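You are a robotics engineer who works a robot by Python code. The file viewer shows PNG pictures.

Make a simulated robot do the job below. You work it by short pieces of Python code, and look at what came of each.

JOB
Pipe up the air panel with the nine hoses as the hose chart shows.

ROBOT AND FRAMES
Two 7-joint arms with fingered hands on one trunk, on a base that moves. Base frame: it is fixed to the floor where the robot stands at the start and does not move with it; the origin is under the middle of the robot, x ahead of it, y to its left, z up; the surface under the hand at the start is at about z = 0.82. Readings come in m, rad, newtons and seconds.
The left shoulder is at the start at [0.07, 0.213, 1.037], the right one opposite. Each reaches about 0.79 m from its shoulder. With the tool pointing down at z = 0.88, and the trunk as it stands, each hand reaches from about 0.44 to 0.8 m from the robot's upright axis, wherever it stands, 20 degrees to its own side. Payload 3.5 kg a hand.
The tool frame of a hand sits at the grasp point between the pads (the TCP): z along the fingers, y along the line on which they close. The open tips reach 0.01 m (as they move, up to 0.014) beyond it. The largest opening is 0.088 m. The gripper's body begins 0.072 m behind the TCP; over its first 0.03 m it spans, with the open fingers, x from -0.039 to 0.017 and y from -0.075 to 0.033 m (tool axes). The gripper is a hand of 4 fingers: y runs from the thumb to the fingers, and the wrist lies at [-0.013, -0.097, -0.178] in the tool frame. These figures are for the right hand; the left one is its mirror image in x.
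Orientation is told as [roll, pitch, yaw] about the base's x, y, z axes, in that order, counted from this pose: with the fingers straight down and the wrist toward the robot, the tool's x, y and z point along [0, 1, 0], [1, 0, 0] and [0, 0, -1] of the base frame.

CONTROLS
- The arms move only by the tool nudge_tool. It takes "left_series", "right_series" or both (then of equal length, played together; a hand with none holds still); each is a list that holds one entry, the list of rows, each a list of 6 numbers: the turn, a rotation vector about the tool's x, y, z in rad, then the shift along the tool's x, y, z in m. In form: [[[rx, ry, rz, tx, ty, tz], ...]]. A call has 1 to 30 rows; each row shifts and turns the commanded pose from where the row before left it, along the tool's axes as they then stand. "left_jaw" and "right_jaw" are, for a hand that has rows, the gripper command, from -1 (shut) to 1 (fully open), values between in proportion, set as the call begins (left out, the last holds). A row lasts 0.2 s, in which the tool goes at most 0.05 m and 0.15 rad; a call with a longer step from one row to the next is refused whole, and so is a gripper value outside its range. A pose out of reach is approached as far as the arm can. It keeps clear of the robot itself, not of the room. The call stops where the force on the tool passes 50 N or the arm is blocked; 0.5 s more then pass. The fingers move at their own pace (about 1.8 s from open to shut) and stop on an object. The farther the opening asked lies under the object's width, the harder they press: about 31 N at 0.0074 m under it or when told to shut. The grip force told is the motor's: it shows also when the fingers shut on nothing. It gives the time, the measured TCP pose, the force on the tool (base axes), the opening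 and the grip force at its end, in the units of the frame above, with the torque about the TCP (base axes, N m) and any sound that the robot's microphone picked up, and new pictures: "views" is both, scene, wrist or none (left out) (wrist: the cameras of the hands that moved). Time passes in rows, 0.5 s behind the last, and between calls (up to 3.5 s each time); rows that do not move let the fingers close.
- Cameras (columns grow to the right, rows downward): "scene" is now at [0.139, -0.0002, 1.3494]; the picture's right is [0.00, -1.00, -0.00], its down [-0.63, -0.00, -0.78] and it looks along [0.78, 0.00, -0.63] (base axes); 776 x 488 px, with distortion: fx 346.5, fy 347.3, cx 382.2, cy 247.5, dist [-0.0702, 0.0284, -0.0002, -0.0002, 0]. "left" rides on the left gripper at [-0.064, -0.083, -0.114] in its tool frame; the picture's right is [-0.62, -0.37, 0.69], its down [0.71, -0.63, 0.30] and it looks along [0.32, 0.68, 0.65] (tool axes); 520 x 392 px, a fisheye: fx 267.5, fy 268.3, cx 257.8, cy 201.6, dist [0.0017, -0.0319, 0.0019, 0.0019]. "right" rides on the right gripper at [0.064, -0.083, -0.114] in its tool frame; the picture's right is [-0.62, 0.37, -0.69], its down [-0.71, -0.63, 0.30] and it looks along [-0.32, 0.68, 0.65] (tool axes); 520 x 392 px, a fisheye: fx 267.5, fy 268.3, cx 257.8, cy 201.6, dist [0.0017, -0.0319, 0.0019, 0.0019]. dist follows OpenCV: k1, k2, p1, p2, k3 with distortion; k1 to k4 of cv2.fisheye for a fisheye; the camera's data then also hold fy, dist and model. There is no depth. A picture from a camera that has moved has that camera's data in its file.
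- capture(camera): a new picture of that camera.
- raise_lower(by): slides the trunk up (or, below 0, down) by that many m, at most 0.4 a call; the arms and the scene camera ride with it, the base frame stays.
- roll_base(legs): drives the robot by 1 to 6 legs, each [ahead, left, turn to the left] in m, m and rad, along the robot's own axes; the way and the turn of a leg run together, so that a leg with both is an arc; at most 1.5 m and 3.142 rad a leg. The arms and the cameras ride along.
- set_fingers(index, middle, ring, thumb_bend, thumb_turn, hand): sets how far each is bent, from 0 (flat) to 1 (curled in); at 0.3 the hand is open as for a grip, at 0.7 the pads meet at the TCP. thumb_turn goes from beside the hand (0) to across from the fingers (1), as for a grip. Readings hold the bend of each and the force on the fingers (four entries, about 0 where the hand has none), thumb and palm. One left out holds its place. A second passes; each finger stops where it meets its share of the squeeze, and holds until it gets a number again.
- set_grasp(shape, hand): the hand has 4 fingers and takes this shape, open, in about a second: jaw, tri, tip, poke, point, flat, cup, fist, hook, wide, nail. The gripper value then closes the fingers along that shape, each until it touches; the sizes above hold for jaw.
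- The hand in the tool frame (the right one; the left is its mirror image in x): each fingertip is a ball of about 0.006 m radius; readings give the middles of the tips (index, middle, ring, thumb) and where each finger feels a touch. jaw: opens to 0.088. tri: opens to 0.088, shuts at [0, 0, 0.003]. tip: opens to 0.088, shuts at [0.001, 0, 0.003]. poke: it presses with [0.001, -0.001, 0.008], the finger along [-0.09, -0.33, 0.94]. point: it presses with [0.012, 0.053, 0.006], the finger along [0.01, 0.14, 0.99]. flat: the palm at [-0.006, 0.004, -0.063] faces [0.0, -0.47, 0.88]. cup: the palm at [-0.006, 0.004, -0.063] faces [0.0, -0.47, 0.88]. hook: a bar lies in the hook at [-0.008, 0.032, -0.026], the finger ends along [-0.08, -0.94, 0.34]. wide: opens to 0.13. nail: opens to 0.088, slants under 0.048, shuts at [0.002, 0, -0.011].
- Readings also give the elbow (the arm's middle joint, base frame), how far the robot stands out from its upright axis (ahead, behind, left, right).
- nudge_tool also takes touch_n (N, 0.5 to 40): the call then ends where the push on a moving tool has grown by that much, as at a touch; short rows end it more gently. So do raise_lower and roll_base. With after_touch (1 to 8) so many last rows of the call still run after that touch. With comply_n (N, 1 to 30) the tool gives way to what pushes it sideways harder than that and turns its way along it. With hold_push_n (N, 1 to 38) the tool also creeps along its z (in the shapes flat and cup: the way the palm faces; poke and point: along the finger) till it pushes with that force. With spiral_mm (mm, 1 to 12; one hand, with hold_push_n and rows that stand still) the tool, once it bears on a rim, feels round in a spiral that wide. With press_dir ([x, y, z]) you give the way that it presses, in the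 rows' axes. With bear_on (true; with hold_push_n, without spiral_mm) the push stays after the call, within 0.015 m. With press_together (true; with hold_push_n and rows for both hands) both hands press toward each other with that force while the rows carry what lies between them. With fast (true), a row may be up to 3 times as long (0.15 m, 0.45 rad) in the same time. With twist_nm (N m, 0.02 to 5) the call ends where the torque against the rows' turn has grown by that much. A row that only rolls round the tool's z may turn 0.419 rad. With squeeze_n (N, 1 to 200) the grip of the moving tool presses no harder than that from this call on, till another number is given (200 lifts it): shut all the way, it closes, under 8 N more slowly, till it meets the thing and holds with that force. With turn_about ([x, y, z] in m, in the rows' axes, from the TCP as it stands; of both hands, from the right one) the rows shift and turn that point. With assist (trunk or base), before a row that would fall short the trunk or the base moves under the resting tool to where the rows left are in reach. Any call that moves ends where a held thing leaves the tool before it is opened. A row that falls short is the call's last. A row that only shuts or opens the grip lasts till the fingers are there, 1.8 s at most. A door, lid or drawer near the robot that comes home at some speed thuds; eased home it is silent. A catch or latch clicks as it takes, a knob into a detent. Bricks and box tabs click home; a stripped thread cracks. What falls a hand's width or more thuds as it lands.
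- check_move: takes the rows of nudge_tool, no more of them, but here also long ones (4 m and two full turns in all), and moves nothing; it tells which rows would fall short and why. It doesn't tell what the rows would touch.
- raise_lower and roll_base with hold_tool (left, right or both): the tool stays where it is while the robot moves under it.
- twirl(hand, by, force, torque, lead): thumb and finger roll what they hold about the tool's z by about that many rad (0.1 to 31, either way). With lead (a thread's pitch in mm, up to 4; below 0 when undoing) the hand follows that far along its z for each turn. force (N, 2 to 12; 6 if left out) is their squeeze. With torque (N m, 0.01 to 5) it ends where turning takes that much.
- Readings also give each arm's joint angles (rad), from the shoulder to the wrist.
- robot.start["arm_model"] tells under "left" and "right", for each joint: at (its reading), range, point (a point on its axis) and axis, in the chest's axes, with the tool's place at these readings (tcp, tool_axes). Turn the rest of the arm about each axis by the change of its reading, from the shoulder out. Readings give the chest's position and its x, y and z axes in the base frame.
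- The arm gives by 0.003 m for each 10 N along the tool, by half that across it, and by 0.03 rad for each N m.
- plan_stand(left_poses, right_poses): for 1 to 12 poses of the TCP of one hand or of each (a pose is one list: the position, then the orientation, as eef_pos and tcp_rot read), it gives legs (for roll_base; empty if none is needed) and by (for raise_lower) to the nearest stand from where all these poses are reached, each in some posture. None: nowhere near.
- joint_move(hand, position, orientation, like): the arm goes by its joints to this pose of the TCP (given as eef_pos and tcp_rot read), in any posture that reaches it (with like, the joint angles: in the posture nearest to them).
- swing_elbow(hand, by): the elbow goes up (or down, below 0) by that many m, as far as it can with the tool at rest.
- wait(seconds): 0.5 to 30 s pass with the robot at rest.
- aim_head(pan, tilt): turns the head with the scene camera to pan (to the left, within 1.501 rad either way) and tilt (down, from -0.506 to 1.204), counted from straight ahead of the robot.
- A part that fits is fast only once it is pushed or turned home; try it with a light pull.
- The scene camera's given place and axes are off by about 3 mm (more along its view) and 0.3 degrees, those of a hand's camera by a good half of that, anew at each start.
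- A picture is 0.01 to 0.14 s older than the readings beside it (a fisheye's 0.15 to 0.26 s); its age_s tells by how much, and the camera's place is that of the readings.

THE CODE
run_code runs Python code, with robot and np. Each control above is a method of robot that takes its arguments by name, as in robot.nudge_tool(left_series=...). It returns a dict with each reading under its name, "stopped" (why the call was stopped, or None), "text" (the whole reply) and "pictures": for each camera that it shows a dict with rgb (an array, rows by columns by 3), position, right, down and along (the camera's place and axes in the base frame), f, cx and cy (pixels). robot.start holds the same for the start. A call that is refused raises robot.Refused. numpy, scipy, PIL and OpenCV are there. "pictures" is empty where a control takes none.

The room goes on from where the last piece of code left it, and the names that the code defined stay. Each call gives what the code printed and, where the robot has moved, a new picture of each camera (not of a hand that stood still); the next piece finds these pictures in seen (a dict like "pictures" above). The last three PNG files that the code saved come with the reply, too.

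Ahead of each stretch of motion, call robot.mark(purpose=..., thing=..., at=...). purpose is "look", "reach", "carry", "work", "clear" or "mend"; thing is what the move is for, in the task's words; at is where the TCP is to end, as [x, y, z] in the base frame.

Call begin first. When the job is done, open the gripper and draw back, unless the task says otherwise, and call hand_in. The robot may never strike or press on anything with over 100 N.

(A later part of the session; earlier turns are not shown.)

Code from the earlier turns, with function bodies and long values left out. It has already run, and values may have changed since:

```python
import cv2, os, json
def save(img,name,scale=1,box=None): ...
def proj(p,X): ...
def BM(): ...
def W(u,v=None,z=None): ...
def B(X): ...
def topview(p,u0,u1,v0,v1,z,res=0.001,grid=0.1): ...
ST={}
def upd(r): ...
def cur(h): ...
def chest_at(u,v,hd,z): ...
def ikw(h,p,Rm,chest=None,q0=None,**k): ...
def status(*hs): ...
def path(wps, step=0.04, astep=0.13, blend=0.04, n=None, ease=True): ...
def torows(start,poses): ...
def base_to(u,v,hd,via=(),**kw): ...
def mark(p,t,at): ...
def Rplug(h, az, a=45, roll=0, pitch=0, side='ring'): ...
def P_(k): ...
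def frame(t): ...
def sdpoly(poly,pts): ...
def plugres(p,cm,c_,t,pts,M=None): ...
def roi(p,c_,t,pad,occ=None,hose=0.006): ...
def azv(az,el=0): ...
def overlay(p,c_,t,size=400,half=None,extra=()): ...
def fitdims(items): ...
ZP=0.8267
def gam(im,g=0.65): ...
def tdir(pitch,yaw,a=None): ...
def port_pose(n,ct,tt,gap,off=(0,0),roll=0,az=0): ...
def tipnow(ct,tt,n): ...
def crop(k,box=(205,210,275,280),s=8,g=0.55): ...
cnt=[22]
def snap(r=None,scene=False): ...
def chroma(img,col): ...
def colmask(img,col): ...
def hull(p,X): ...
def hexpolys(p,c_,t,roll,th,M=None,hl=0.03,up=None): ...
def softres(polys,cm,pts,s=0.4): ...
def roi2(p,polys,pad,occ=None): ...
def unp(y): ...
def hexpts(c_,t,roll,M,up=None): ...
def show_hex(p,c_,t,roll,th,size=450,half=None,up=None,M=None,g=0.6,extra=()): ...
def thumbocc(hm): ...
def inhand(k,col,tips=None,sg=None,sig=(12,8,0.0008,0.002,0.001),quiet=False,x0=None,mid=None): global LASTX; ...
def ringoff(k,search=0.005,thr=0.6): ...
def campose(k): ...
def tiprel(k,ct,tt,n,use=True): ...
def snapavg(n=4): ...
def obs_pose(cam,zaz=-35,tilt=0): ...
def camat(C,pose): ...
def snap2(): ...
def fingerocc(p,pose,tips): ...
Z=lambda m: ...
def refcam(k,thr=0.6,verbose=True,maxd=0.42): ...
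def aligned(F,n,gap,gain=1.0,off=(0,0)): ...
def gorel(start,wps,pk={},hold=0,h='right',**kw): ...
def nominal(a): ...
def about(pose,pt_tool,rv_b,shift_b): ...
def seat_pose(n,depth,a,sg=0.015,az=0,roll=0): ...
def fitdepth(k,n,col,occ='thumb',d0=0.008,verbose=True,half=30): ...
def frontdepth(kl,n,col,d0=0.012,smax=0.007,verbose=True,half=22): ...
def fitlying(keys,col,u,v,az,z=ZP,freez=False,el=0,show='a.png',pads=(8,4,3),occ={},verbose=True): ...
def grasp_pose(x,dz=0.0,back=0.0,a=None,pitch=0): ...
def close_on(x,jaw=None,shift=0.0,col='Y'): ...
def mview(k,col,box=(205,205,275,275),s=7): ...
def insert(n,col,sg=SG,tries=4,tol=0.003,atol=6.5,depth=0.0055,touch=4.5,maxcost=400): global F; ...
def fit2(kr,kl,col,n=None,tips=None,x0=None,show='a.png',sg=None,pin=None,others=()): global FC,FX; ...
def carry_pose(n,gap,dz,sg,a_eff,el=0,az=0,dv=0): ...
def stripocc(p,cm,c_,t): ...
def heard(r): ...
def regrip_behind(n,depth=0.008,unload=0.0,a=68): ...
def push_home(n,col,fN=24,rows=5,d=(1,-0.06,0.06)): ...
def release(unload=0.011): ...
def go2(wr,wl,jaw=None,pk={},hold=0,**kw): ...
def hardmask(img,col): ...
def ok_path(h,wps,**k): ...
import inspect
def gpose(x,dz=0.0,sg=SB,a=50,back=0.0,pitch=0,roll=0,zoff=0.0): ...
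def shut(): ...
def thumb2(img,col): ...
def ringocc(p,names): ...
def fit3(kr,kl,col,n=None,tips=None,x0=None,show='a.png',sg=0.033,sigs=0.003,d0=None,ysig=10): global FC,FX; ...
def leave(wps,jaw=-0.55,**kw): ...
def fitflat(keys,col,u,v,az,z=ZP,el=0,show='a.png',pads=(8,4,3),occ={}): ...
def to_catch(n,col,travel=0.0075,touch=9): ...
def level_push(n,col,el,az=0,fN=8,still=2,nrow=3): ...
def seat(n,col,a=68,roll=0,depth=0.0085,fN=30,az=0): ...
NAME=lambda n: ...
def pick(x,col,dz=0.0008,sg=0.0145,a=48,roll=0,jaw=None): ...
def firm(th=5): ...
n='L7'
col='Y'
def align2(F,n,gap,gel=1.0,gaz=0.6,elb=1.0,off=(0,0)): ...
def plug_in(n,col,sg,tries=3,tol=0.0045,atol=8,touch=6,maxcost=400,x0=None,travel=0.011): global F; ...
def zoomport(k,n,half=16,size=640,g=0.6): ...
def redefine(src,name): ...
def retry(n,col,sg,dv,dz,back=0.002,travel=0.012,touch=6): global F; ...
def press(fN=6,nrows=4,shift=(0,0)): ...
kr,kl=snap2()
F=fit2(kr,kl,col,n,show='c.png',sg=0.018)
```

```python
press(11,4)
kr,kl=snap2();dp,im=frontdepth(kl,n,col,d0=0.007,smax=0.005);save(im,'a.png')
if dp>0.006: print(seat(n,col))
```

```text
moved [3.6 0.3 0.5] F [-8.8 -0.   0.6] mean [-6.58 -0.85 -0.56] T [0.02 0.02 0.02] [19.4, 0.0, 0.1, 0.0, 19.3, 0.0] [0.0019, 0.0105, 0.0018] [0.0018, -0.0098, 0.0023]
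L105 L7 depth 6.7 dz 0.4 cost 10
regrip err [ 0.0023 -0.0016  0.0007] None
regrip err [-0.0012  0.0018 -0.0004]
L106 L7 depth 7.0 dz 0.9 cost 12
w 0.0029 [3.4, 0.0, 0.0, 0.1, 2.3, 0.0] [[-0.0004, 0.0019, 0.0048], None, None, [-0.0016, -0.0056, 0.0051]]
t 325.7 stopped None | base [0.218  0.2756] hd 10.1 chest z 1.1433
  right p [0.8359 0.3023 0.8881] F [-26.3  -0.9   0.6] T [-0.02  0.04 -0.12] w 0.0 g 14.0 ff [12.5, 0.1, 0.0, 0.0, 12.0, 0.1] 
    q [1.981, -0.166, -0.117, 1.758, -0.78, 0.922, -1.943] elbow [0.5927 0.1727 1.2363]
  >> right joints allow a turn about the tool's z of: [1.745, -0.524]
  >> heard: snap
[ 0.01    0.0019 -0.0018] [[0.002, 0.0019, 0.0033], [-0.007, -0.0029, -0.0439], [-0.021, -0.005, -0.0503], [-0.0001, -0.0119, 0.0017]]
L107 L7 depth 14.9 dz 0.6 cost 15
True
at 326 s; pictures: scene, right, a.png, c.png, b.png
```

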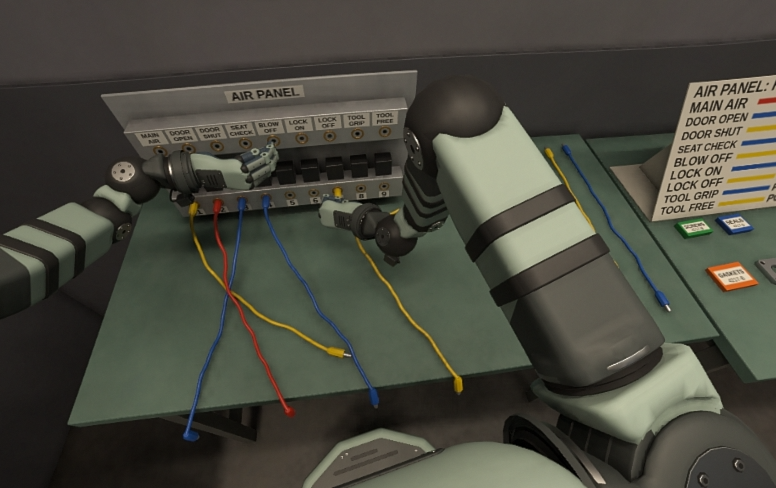

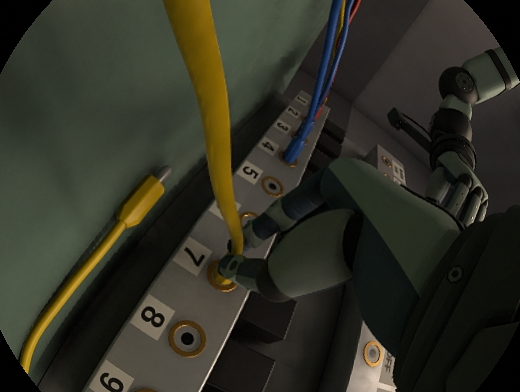

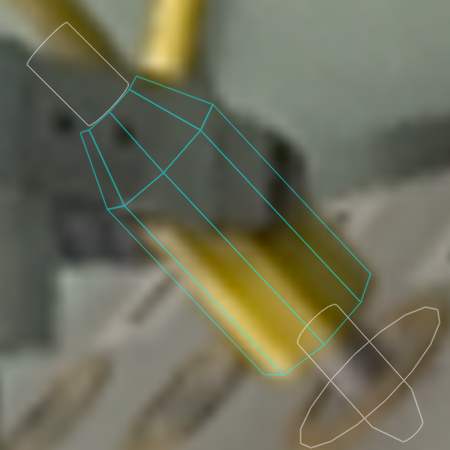

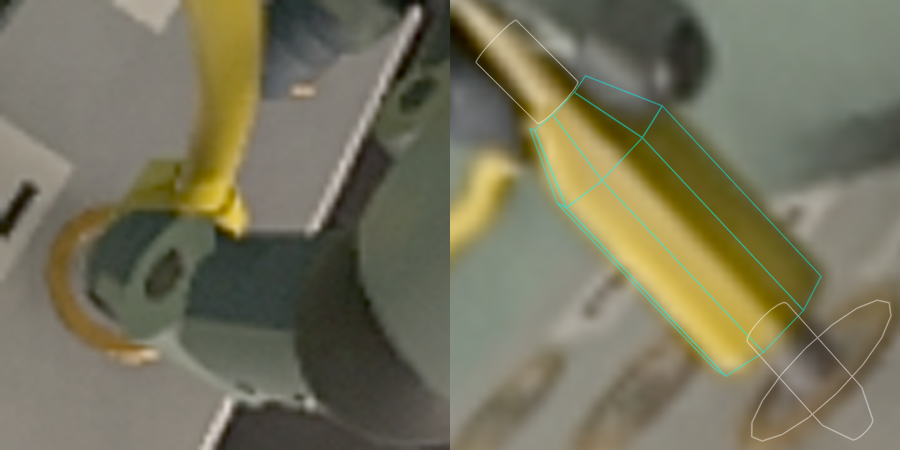

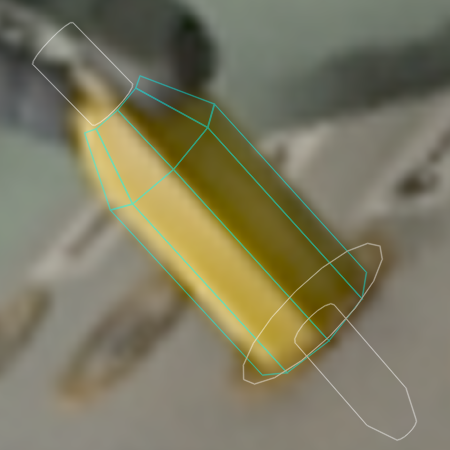

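```python
src=inspect.getsource(seat).replace("+[[0.]*6]\n","+[[0.]*6]*2\n",1).replace('>0.0022','>0.0035');redefine(src,'seat')
from scipy.linalg import solve_banded
def rodsim(X,traj,fixed=None,Lg=0.072,mu=0.6,dt=2e-3,settle=1.0,mp=3.5):
    # X: nodes from held plug's front to the tail; traj: [(T,p,dir)] ; fixed: (p,dir) of the tail plug if seated
    X=X.copy();N=len(X);h=np.linalg.norm(X[1]-X[0]);V=np.zeros_like(X);m=np.ones(N);m[-2:]=1+mp/2
    w=1/m;w[:2]=0
    if fixed is not None: w[-2:]=0
    k=9.8*Lg**3/h**4;Ts=np.array([t[0] for t in traj]);Ps=np.array([t[1] for t in traj]);Ds=np.array([t[2] for t in traj]);out=[];R=np.full(N,0.823);R[-2:]=0.8267
    for s in range(int((Ts[-1]+settle)/dt)):
        t=s*dt;p=np.array([np.interp(t,Ts,Ps[:,j]) for j in range(3)]);d=np.array([np.interp(t,Ts,Ds[:,j]) for j in range(3)]);d/=np.linalg.norm(d)
        Y=X+V*0.002;c=Y[:-2]-2*Y[1:-1]+Y[2:];f=np.zeros_like(X);f[:-2]-=c;f[1:-1]+=2*c;f[2:]-=c;f*=k*0.6
        V+=dt*(f*w[:,None]+np.array([0,0,-9.8])*(w>0)[:,None]-3*V);Z=X+dt*V;Z[0]=p;Z[1]=p-d*h
        on=(Z[:,0]>0.475)&(Z[:,2]<R)&(Z[:,2]>0.80)&(w>0);pen=(R-Z[:,2])*on;Z[:,2]+=pen
        dx=(Z-X)[:,:2];nr=np.linalg.norm(dx,axis=1)+1e-12;Z[:,:2]-=dx*np.minimum(1,mu*pen/nr)[:,None]
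        for it in range(2):
            e=Z[2:]-Z[1:-1] if fixed is None else Z[2:-1]-Z[1:-2];L=np.linalg.norm(e,axis=1);u=e/L[:,None];M=len(L);wa=w[1:1+M];wb=w[2:2+M]
            ab=np.zeros((3,M));ab[1]=wa+wb+1e-6;o=-wb[:-1]*(u[:-1]*u[1:]).sum(1);ab[0,1:]=o;ab[2,:-1]=o
            lam=solve_banded((1,1),ab,L-h);Z[1:1+M]+=(wa*lam)[:,None]*u;Z[2:2+M]-=(wb*lam)[:,None]*u
        pf=(Z[:,1]>0.15)&(Z[:,1]<0.65)&(w>0);Z[:,0]=np.where(pf,np.minimum(Z[:,0],np.where(Z[:,2]>0.86,0.865,0.90)),Z[:,0])
        V=(Z-X)/dt;X=Z
        if s%250==0: out.append(X.copy())
    return out+[X]
def mktraj(pts,speed=0.18):
    T=0;tr=[]
    for i,(p,az,el) in enumerate(pts):
        p=np.array(p,float)
        if i: T+=max(np.linalg.norm(p-tr[-1][1])/speed,abs(az-paz)/40)
        if i and abs(az-paz)>30:
            T0,p0=tr[-1][:2]
            for f in(0.25,0.5,0.75): tr.append((T0+(T-T0)*f,p0+(p-p0)*f,azv(paz+(az-paz)*f,pel+(el-pel)*f)))
        tr.append((T,p,azv(az,el)));paz,pel=az,el
    return tr
def drawrods(sets,name='a.png'):
    ims=[]
    for outs in sets:
        im=np.full((520,900,3),235,np.uint8);tp=lambda X:np.int32(np.c_[(0.7-X[:,1])*500,(1.1-X[:,0])*650]);sd=lambda X:np.int32(np.c_[560+(X[:,0]-0.35)*480,(1.5-X[:,2])*480+100])
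        cv2.polylines(im,[tp(np.array([[0.868,0.64],[0.868,0.16],[0.905,0.16],[0.905,0.64]]))],True,(0,0,0));cv2.polylines(im,[tp(np.array([[0.475,0.7],[0.475,-0.385],[1.07,-0.385]]))],False,(0,120,0))
        cv2.polylines(im,[sd(np.array([[0.475,0,0.82],[0.868,0,0.82],[0.868,0,1.1]]))],False,(0,120,0))
        for j,X in enumerate(outs):
            c=(255,0,0) if j==len(outs)-1 else(150,150,int(100+150*j/len(outs)));th=2 if j==len(outs)-1 else 1
            cv2.polylines(im,[tp(X)],False,c,th,cv2.LINE_AA);cv2.polylines(im,[sd(X)],False,c,th,cv2.LINE_AA)
        ims.append(im)
    if len(ims)%2: ims.append(np.zeros_like(ims[0]))
    save(np.vstack([np.hstack(ims[i:i+2]) for i in range(0,len(ims),2)]),name)
line=lambda a,b:np.linspace(a,b,19)
import time;t0=time.time()
o0=rodsim(line([0.976,-0.038,ZP],[0.508,-0.06,ZP]),mktraj([((0.976,-0.038,ZP),2,0),((0.905,0,0.97),5,15),((0.81,0.07,1.0),8,20),((0.79,0.15,0.95),10,10),((0.79,0.27,0.95),10,10),((0.868,0.298,0.889),0,0)]))
Xc=line([0.8985,-0.162,ZP],[0.83,0.3005,ZP]);st=((0.8985,-0.162,ZP),-84,0)
end=[((0.80,0.15,0.95),0,10),((0.868,0.198,0.889),0,0)]
o1=rodsim(Xc,mktraj([st,((0.87,-0.17,0.92),-80,10),((0.76,-0.05,0.98),-30,15)]+end))
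o2=rodsim(Xc,mktraj([st,((0.87,-0.2,0.90),-84,10),((0.74,-0.32,0.95),-70,15),((0.66,-0.15,1.0),-20,20)]+end))
o3=rodsim(Xc,mktraj([st,((0.85,-0.18,0.95),-84,20),((0.62,-0.15,1.1),-60,30),((0.55,0.05,1.1),-10,30)]+end))
drawrods([o0,o1,o2,o3]);print(time.time()-t0,[o[-1][-1] for o in(o0,o1,o2,o3)])
```

```text
1.8790702819824219 [array([ 0.5641, -0.0169,  0.8267]), array([0.8332, 0.2739, 0.8267]), array([0.833 , 0.0864, 0.8267]), array([0.7893, 0.0843, 0.8267])]
at 326 s; pictures: a.png
```

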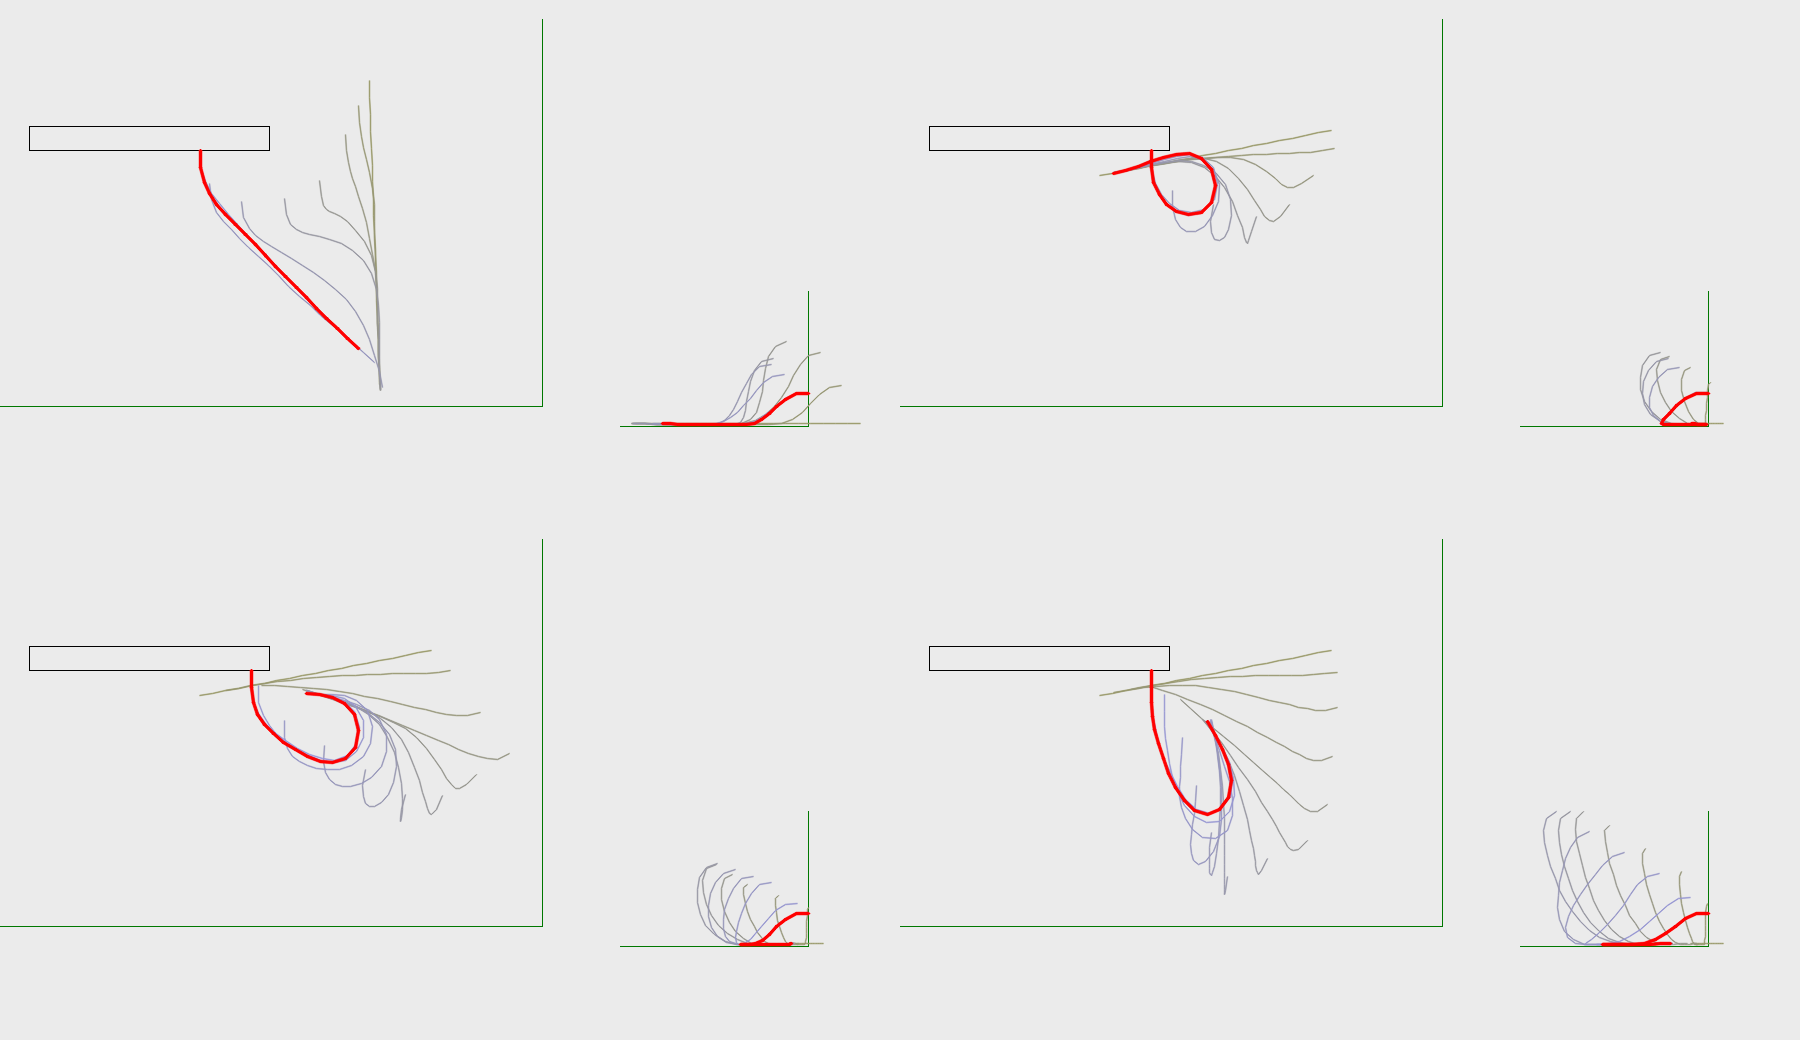

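```python
trY=[((0.976,-0.038,ZP),2,0),((0.905,0,0.97),5,15),((0.81,0.07,1.0),8,20),((0.79,0.15,0.95),10,10),((0.79,0.27,0.95),10,10),((0.868,0.298,0.889),0,0)]
oo=[]
for Lg,mu in((0.1,0.6),(0.1,0.3),(0.125,0.6),(0.125,0.3),(0.15,0.6),(0.15,0.3)):
    o=rodsim(line([0.976,-0.038,ZP],[0.508,-0.06,ZP]),mktraj(trY),Lg=Lg,mu=mu,dt=1e-3 if Lg<0.11 else 5e-4,settle=3);oo.append(o);print(Lg,mu,o[-1][-1],np.round(o[-1][2:12:2,2],3))
drawrods(oo)
k=snap(scene=True);pS=P_('S%d'%cnt[0]);im=pS['rgb'].copy()
for o,c in zip(oo,[(255,0,0),(255,128,128),(0,255,0),(128,255,128),(0,200,255),(255,255,255)]):
    cv2.polylines(im,[np.int32(proj(pS,W(o[-1]))*8)],False,c,1,cv2.LINE_AA,3)
save(im,'b.png',2.5,(150,150,600,460))
```

```text
0.1 0.6 [ 0.5531 -0.0062  0.8267] [0.881 0.856 0.834 0.824 0.823]
0.1 0.3 [ 0.5516 -0.003   0.8267] [0.881 0.856 0.834 0.824 0.823]
0.125 0.6 [0.5427 0.0039 0.8268] [0.883 0.862 0.841 0.827 0.823]
0.125 0.3 [0.6408 0.5809 0.8268] [0.883 0.863 0.842 0.828 0.823]
0.15 0.6 [0.5322 0.0145 0.8273] [0.884 0.867 0.848 0.833 0.825]
0.15 0.3 [0.7391 0.6445 0.8273] [0.884 0.867 0.847 0.832 0.824]
at 326 s; pictures: a.png, b.png
```

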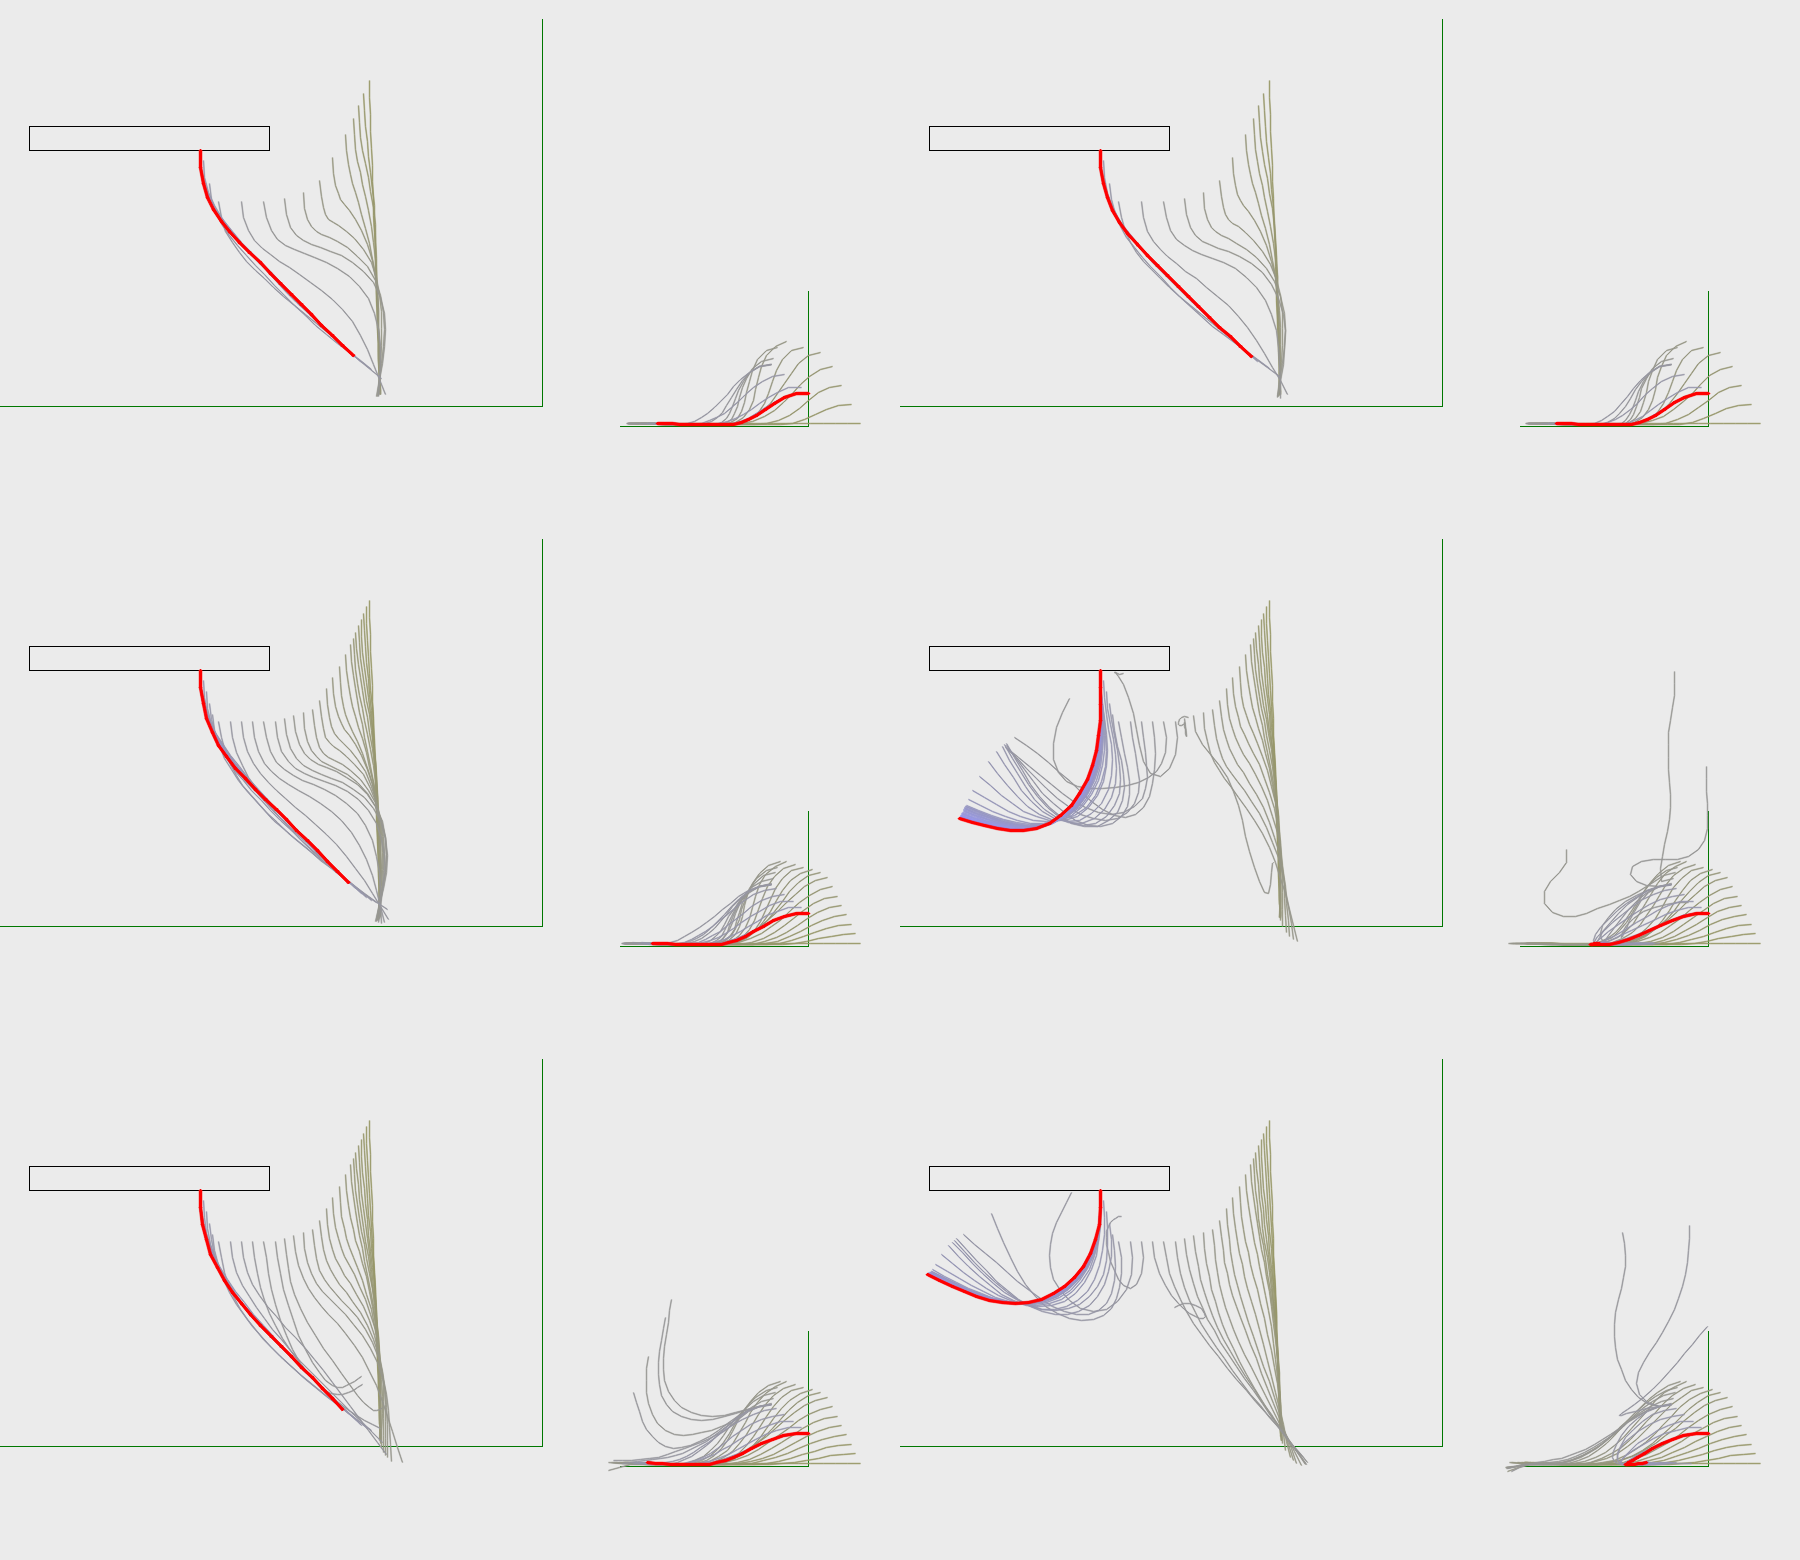

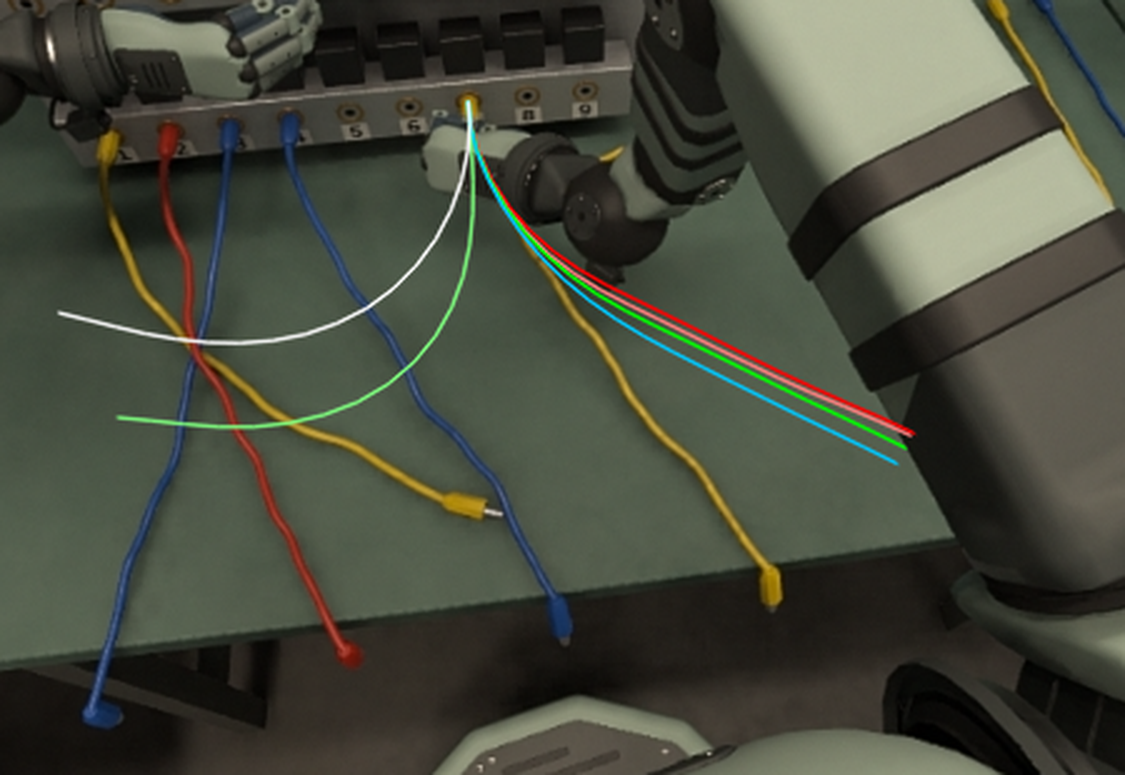

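```python
def rodsim(X,traj,fixed=None,Lg=0.125,mu=0.12,dt=1e-3,settle=2.0,mp=3.5,damp=4):
    X=X.copy();N=len(X);h=np.linalg.norm(X[1]-X[0]);V=np.zeros_like(X);m=np.ones(N);m[-2:]=1+mp/2
    w=1/m;w[:2]=0
    if fixed is not None: w[-2:]=0
    k=9.8*Lg**3/h**4;Ts=np.array([t[0] for t in traj]);Ps=np.array([t[1] for t in traj]);Ds=np.array([t[2] for t in traj]);out=[];R0=np.full(N,0.823);R0[-2:]=0.8267
    for s in range(int((Ts[-1]+settle)/dt)):
        t=s*dt;p=np.array([np.interp(t,Ts,Ps[:,j]) for j in range(3)]);d=np.array([np.interp(t,Ts,Ds[:,j]) for j in range(3)]);d/=np.linalg.norm(d)
        Y=X+V*0.0005;c=Y[:-2]-2*Y[1:-1]+Y[2:];f=np.zeros_like(X);f[:-2]-=c;f[1:-1]+=2*c;f[2:]-=c;f*=k*0.6
        V+=dt*(f*w[:,None]+np.array([0,0,-9.8])*(w>0)[:,None]-damp*V);Z=X+dt*V;Z[0]=p;Z[1]=p-d*h
        R=R0-np.clip(0.48-Z[:,0],0,1)**2*40
        on=(Z[:,2]<R)&(w>0);pen=np.minimum(R-Z[:,2],3e-4)*on;Z[:,2]+=pen
        dx=(Z-X)[:,:2];nr=np.linalg.norm(dx,axis=1)+1e-12;Z[:,:2]-=dx*np.minimum(1,mu*pen/nr)[:,None]
        e=Z[2:]-Z[1:-1] if fixed is None else Z[2:-1]-Z[1:-2];L=np.linalg.norm(e,axis=1);u=e/L[:,None];M=len(L);wa=w[1:1+M];wb=w[2:2+M]
        ab=np.zeros((3,M));ab[1]=wa+wb+1e-6;o=-wb[:-1]*(u[:-1]*u[1:]).sum(1);ab[0,1:]=o;ab[2,:-1]=o
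        lam=solve_banded((1,1),ab,L-h,check_finite=False);Z[1:1+M]+=(wa*lam)[:,None]*u;Z[2:2+M]-=(wb*lam)[:,None]*u
        pf=(Z[:,1]>0.15)&(Z[:,1]<0.65)&(w>0);Z[:,0]-=pf*np.clip(Z[:,0]-np.where(Z[:,2]>0.86,0.865,0.90),0,3e-4)
        V=(Z-X)/dt;X=Z
        if s%500==0: out.append(X.copy())
    return out+[X]
o0=rodsim(line([0.976,-0.038,ZP],[0.508,-0.06,ZP]),mktraj(trY),mu=0.06,settle=4)
o00=rodsim(line([0.976,-0.038,ZP],[0.508,-0.06,ZP]),mktraj(trY),mu=0.03,settle=4)
end=[((0.80,0.2,0.95),0,10),((0.868,0.248,0.889),0,0)]
oo=[o0,o00]
for mu in(0.05,0.4):
  for mid in([((0.87,-0.17,0.92),-80,10),((0.76,-0.05,0.98),-30,15)],[((0.87,-0.2,0.90),-84,10),((0.76,-0.28,0.98),-70,15),((0.72,-0.1,1.0),-20,20)]):
    oo.append(rodsim(Xc,mktraj([st]+mid+end),mu=mu,settle=4))
drawrods(oo);print([o[-1][-1] for o in oo])
```

```text
[array([0.5233, 0.0315, 0.8268]), array([0.479 , 0.0816, 0.8268]), array([0.5918, 0.5681, 0.8268]), array([0.6011, 0.5734, 0.8268]), array([0.9   , 0.2632, 0.8268]), array([0.9463, 0.0413, 0.8268])]
at 326 s; pictures: a.png
```

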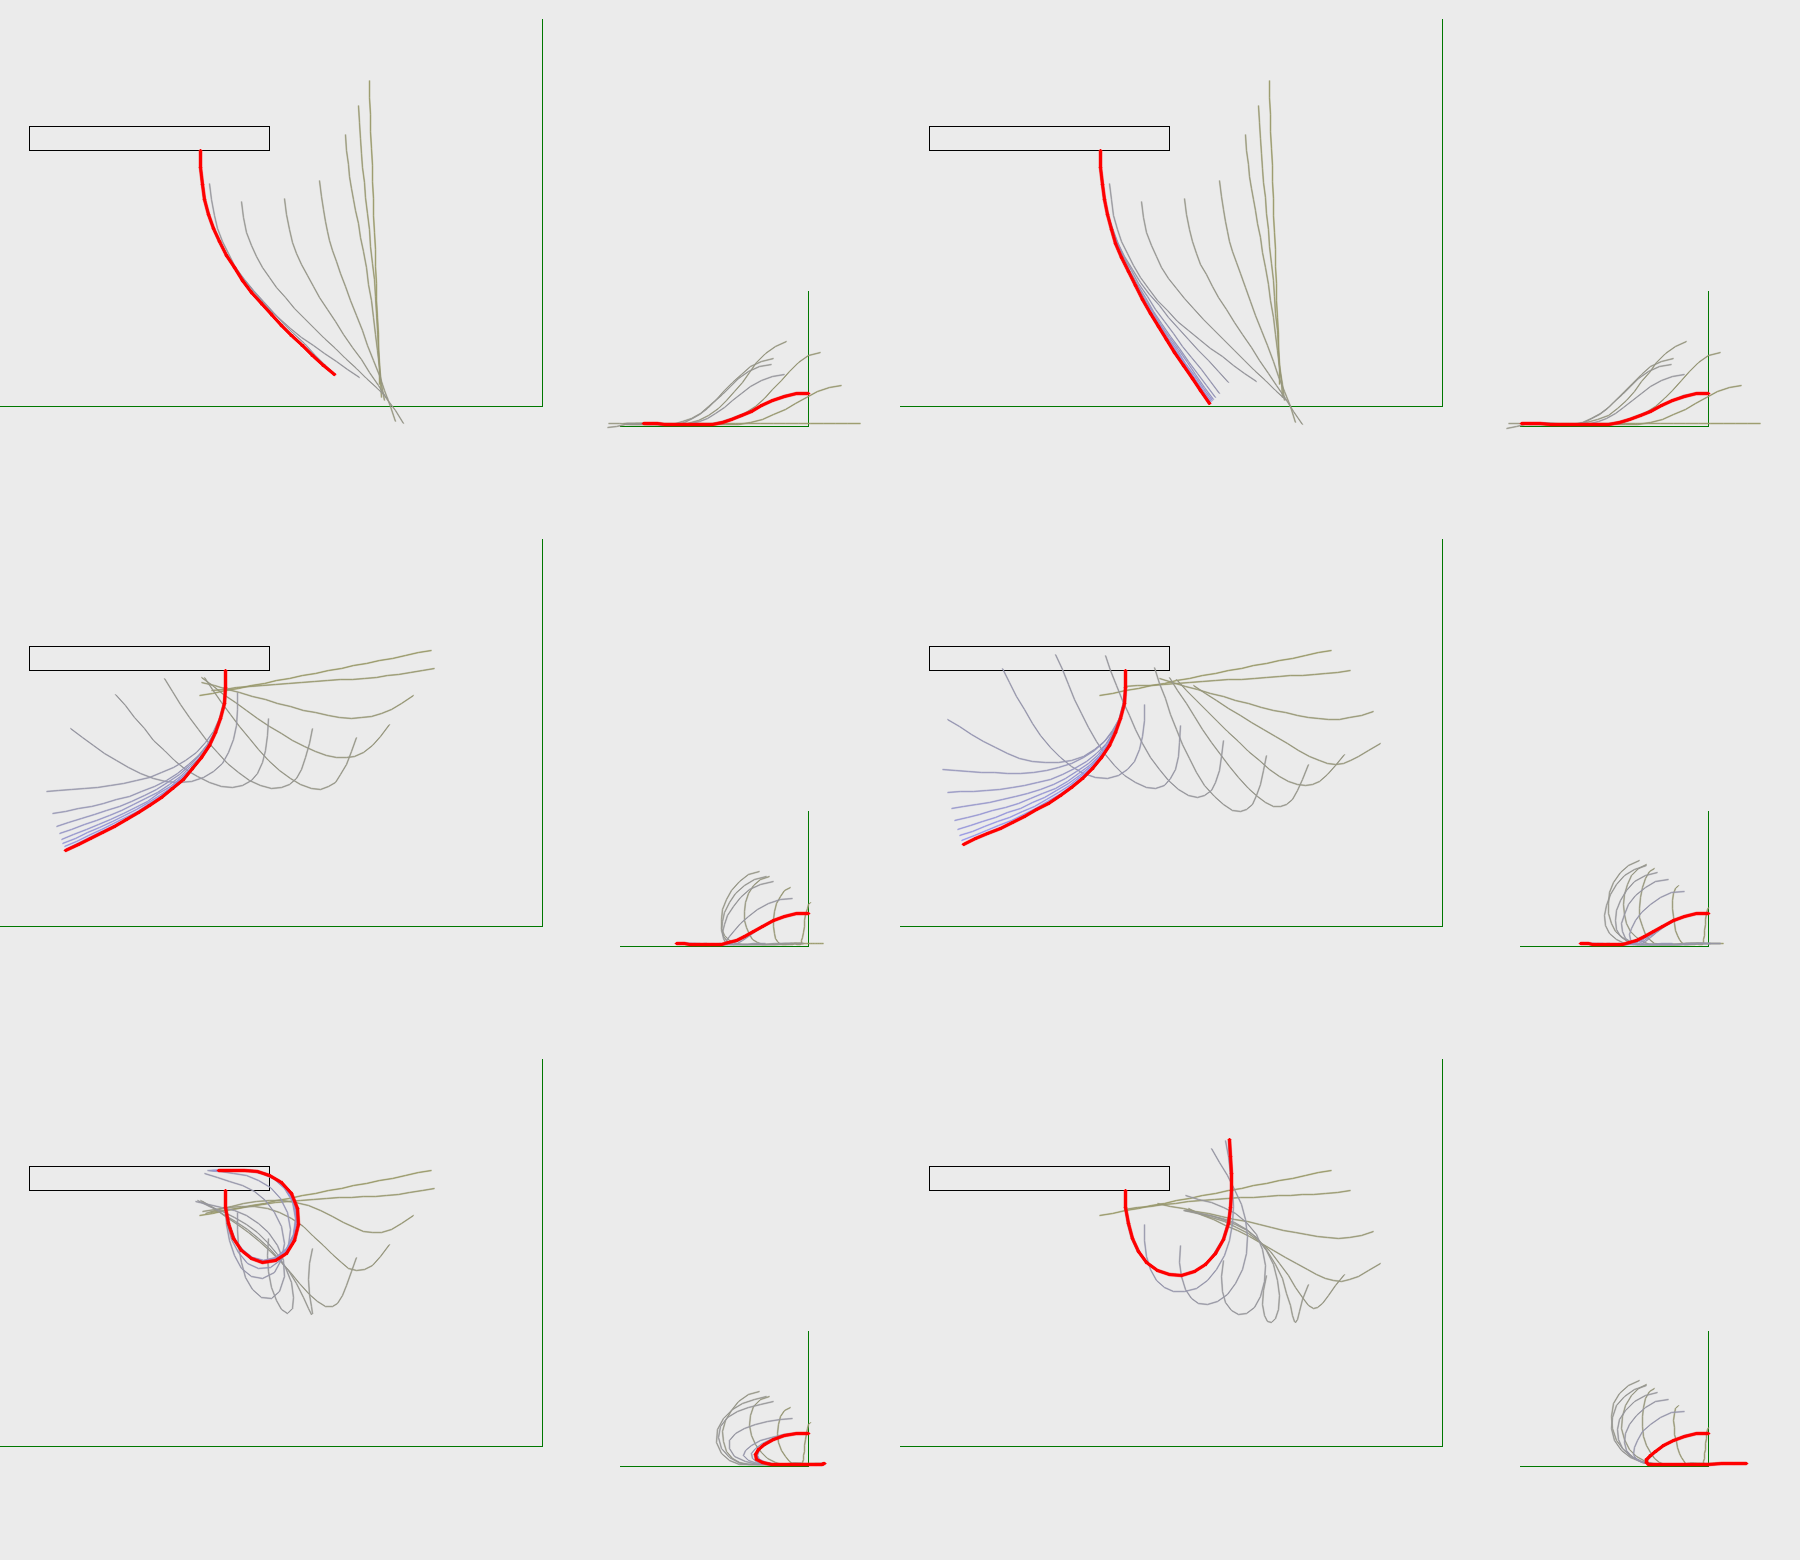

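```python
oo=[]
for mid in([((0.87,-0.17,0.92),-80,10),((0.78,-0.08,1.13),-30,15),((0.74,0.04,1.17),0,15),((0.79,0.17,1.0),0,12)],
           [((0.87,-0.17,0.92),-80,10),((0.78,-0.08,1.15),-30,15),((0.74,0.04,1.22),0,10),((0.79,0.17,1.0),0,12)],
           [((0.87,-0.19,0.92),-80,10),((0.76,-0.22,1.05),-50,15),((0.70,-0.1,1.12),-10,10),((0.78,0.12,1.02),10,12)]):
  for mu in(0.05,0.4):
    oo.append(rodsim(Xc,mktraj([st]+mid+[((0.868,0.248,0.889),0,0)]),mu=mu,settle=3))
drawrods(oo);print([o[-1][-1] for o in oo])
ch=chest_at(0.2245,0.2,10,1.143)
q=None
for p,az,el in[((0.885,-0.148,0.83),-84,0),((0.87,-0.17,0.92),-80,10),((0.78,-0.08,1.13),-30,15),((0.74,0.04,1.2),0,15),((0.79,0.17,1.0),0,12)]:
    q,e,elb=ikw('right',W(p),Rplug('right',az,48,pitch=el),chest=ch,q0=q);print(p,np.round(q,2),round(e,4),elb)
print(robot.start['arm_model']['right']['range'])
```

```text
[array([ 0.6366, -0.0947,  0.8268]), array([ 0.8368, -0.019 ,  0.8268]), array([ 0.6541, -0.1014,  0.8268]), array([ 0.7675, -0.032 ,  0.8268]), array([ 0.6517, -0.1006,  0.8268]), array([ 0.8378, -0.0446,  0.8268])]
(0.885, -0.148, 0.83) [ 1.67  0.68  0.85  1.3   0.88  0.77 -1.14] 0.0 [ 0.597  -0.1221  1.1483]
(0.87, -0.17, 0.92) [ 1.9   0.79  0.8   1.55  1.06  0.89 -1.19] 0.0 [ 0.576  -0.1511  1.1966]
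(0.78, -0.08, 1.13) [ 2.89  1.46  0.74  2.27  0.97  0.42 -2.18] 0.0 [ 0.4113 -0.2789  1.1872]
(0.74, 0.04, 1.2) [ 2.91  1.33  0.88  2.24  0.78 -0.07 -2.25] 0.0 [ 0.415  -0.2677  1.2299]
(0.79, 0.17, 1.0) [ 2.16  0.83  0.74  2.17  0.05  0.54 -2.39] 0.0 [ 0.5494 -0.1675  1.2435]
[[-1.15192, 2.96706], [-0.40143, 2.56563], [-2.56563, 2.56563], [0.03491, 2.51327], [-1.46608, 1.46608], [-2.00713, 2.00713], [-3.00197, 3.00197]]
at 326 s; pictures: a.png
```

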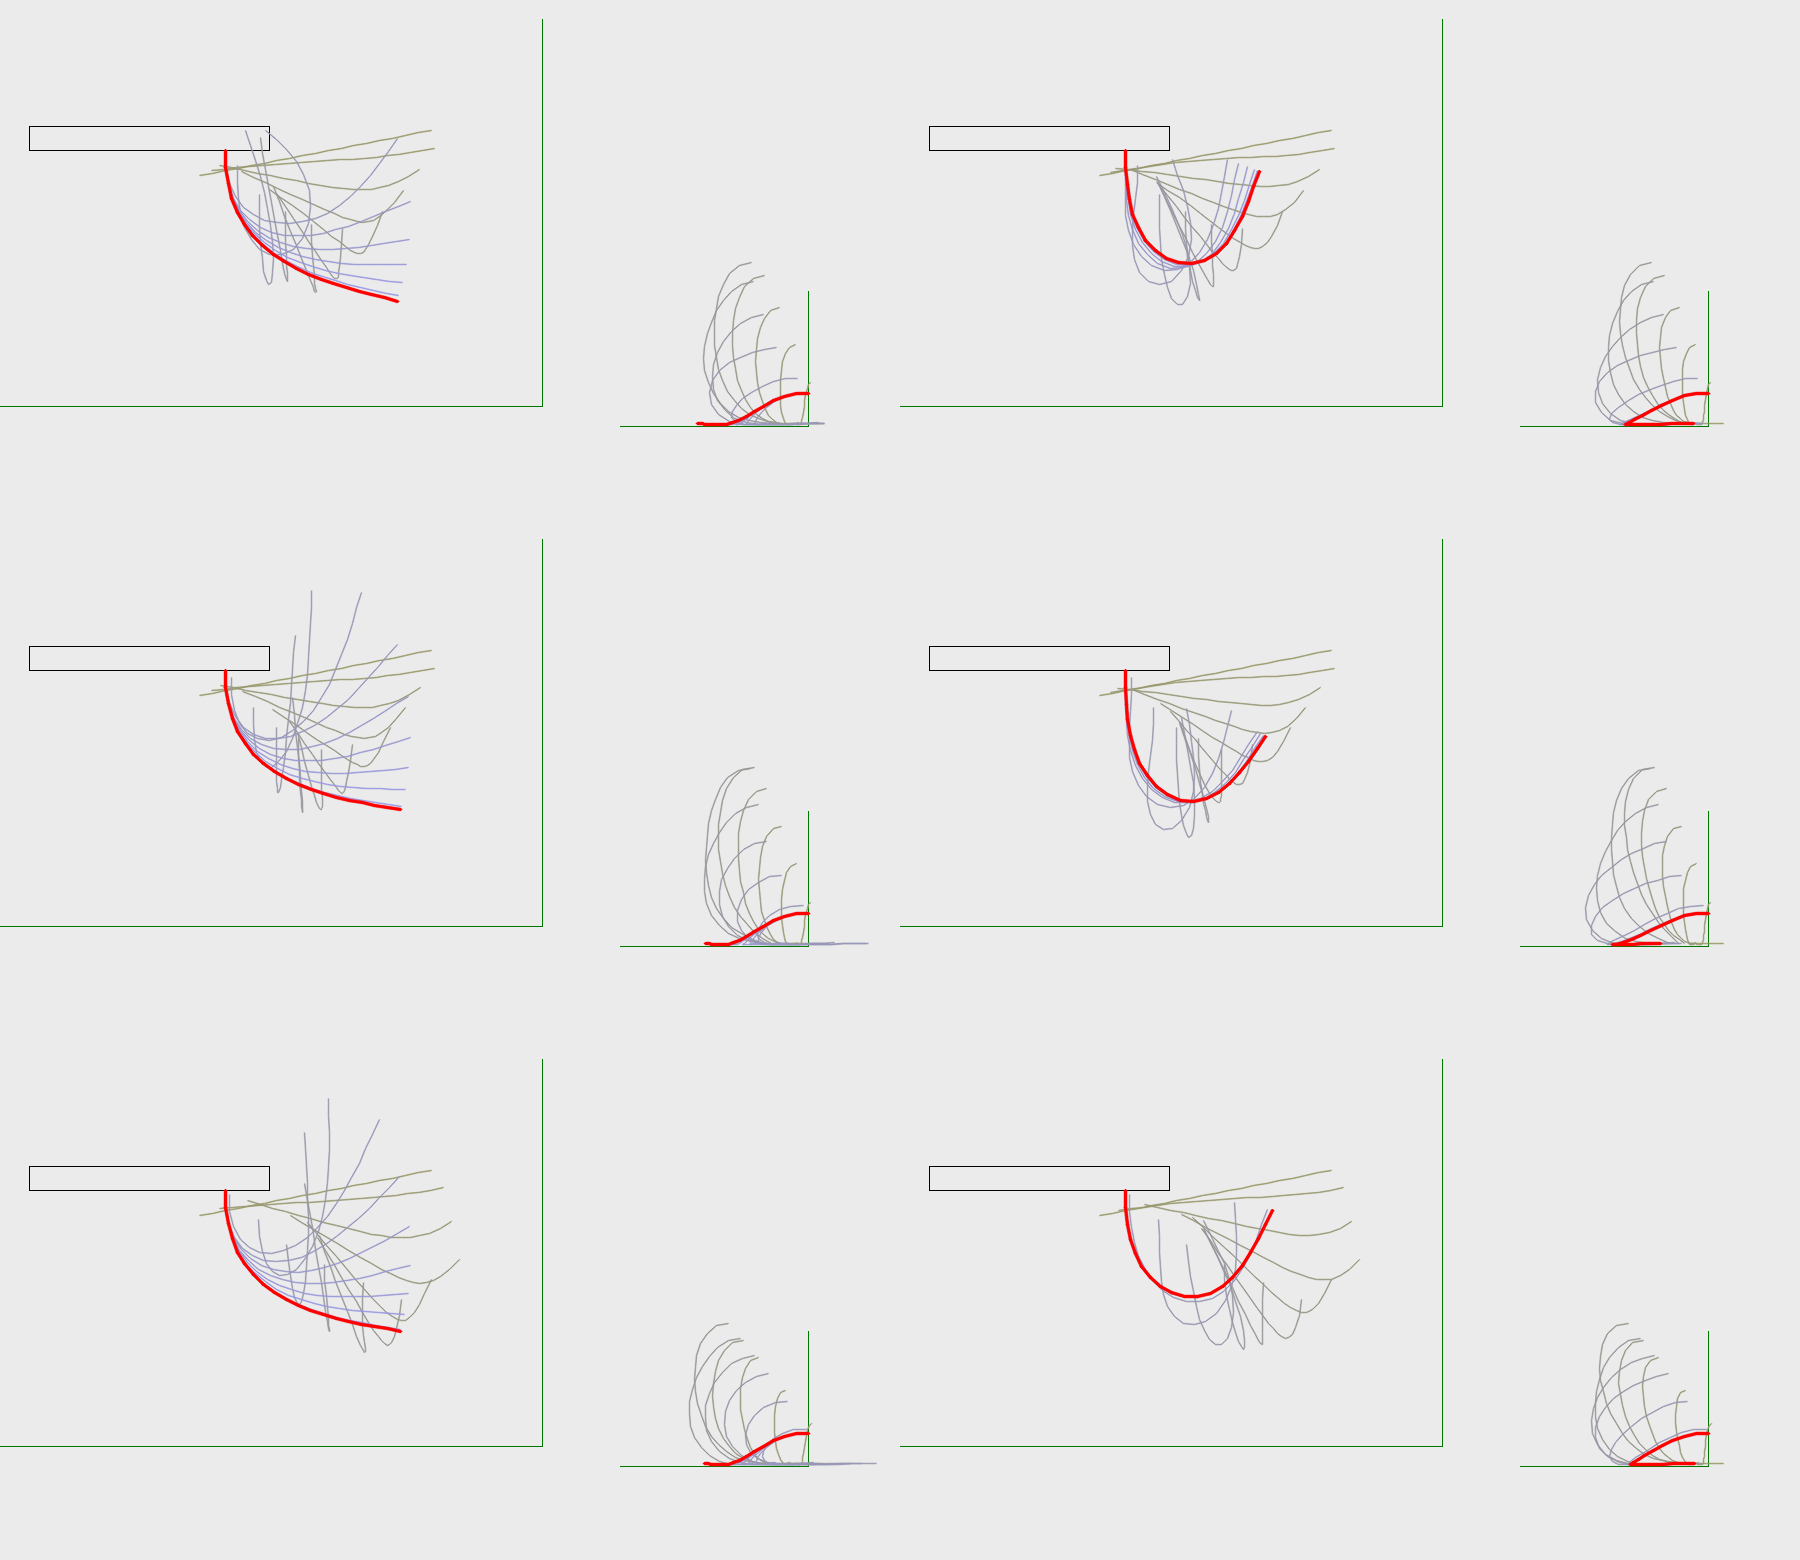

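```python
xc=np.array([0.8985,-0.162,-84,ZP,0,0,0])
Rm=Rplug('right',-40,48)
w=(W(0.80,0.06,0.96),Rm)
mark('clear','let go of the yellow hose at port 7',w[0])
r=leave([(W(0.79,0.27,0.95),Rplug('right',-5,56)),w],jaw=-0.6,squeeze_n=20);status('right')
mark('reach','right plug of the crosswise yellow hose for port 8',grasp_pose(xc)[0])
r=base_to(0.22,0.222,10);status()
k=snap(r,scene=True);i=cnt[0]
save(topview(P_('S%d'%i),0.42,1.1,-0.4,0.7,0.826),'c.png')
```

```text
t 328.8 stopped None | base [0.2183 0.2756] hd 10.1 chest z 1.1436
  right p [0.7984 0.0564 0.9604] F [-0.   0.7 -0.3] T [-0.03 -0.02  0.01] w 0.021 g 0.0 ff [0.0, 0.1, 0.0, 0.0, 0.0, 0.0] 
    q [2.475, 0.019, -0.339, 2.217, -0.358, 0.737, -1.251] elbow [0.5299 0.1006 1.3587]
  >> right joints allow a turn about the tool's z of: [0.349, -1.745]
t 330.4 stopped None | base [0.2236 0.2198] hd 9.9 chest z 1.1434
at 330 s; pictures: scene, right, left, c.png
```

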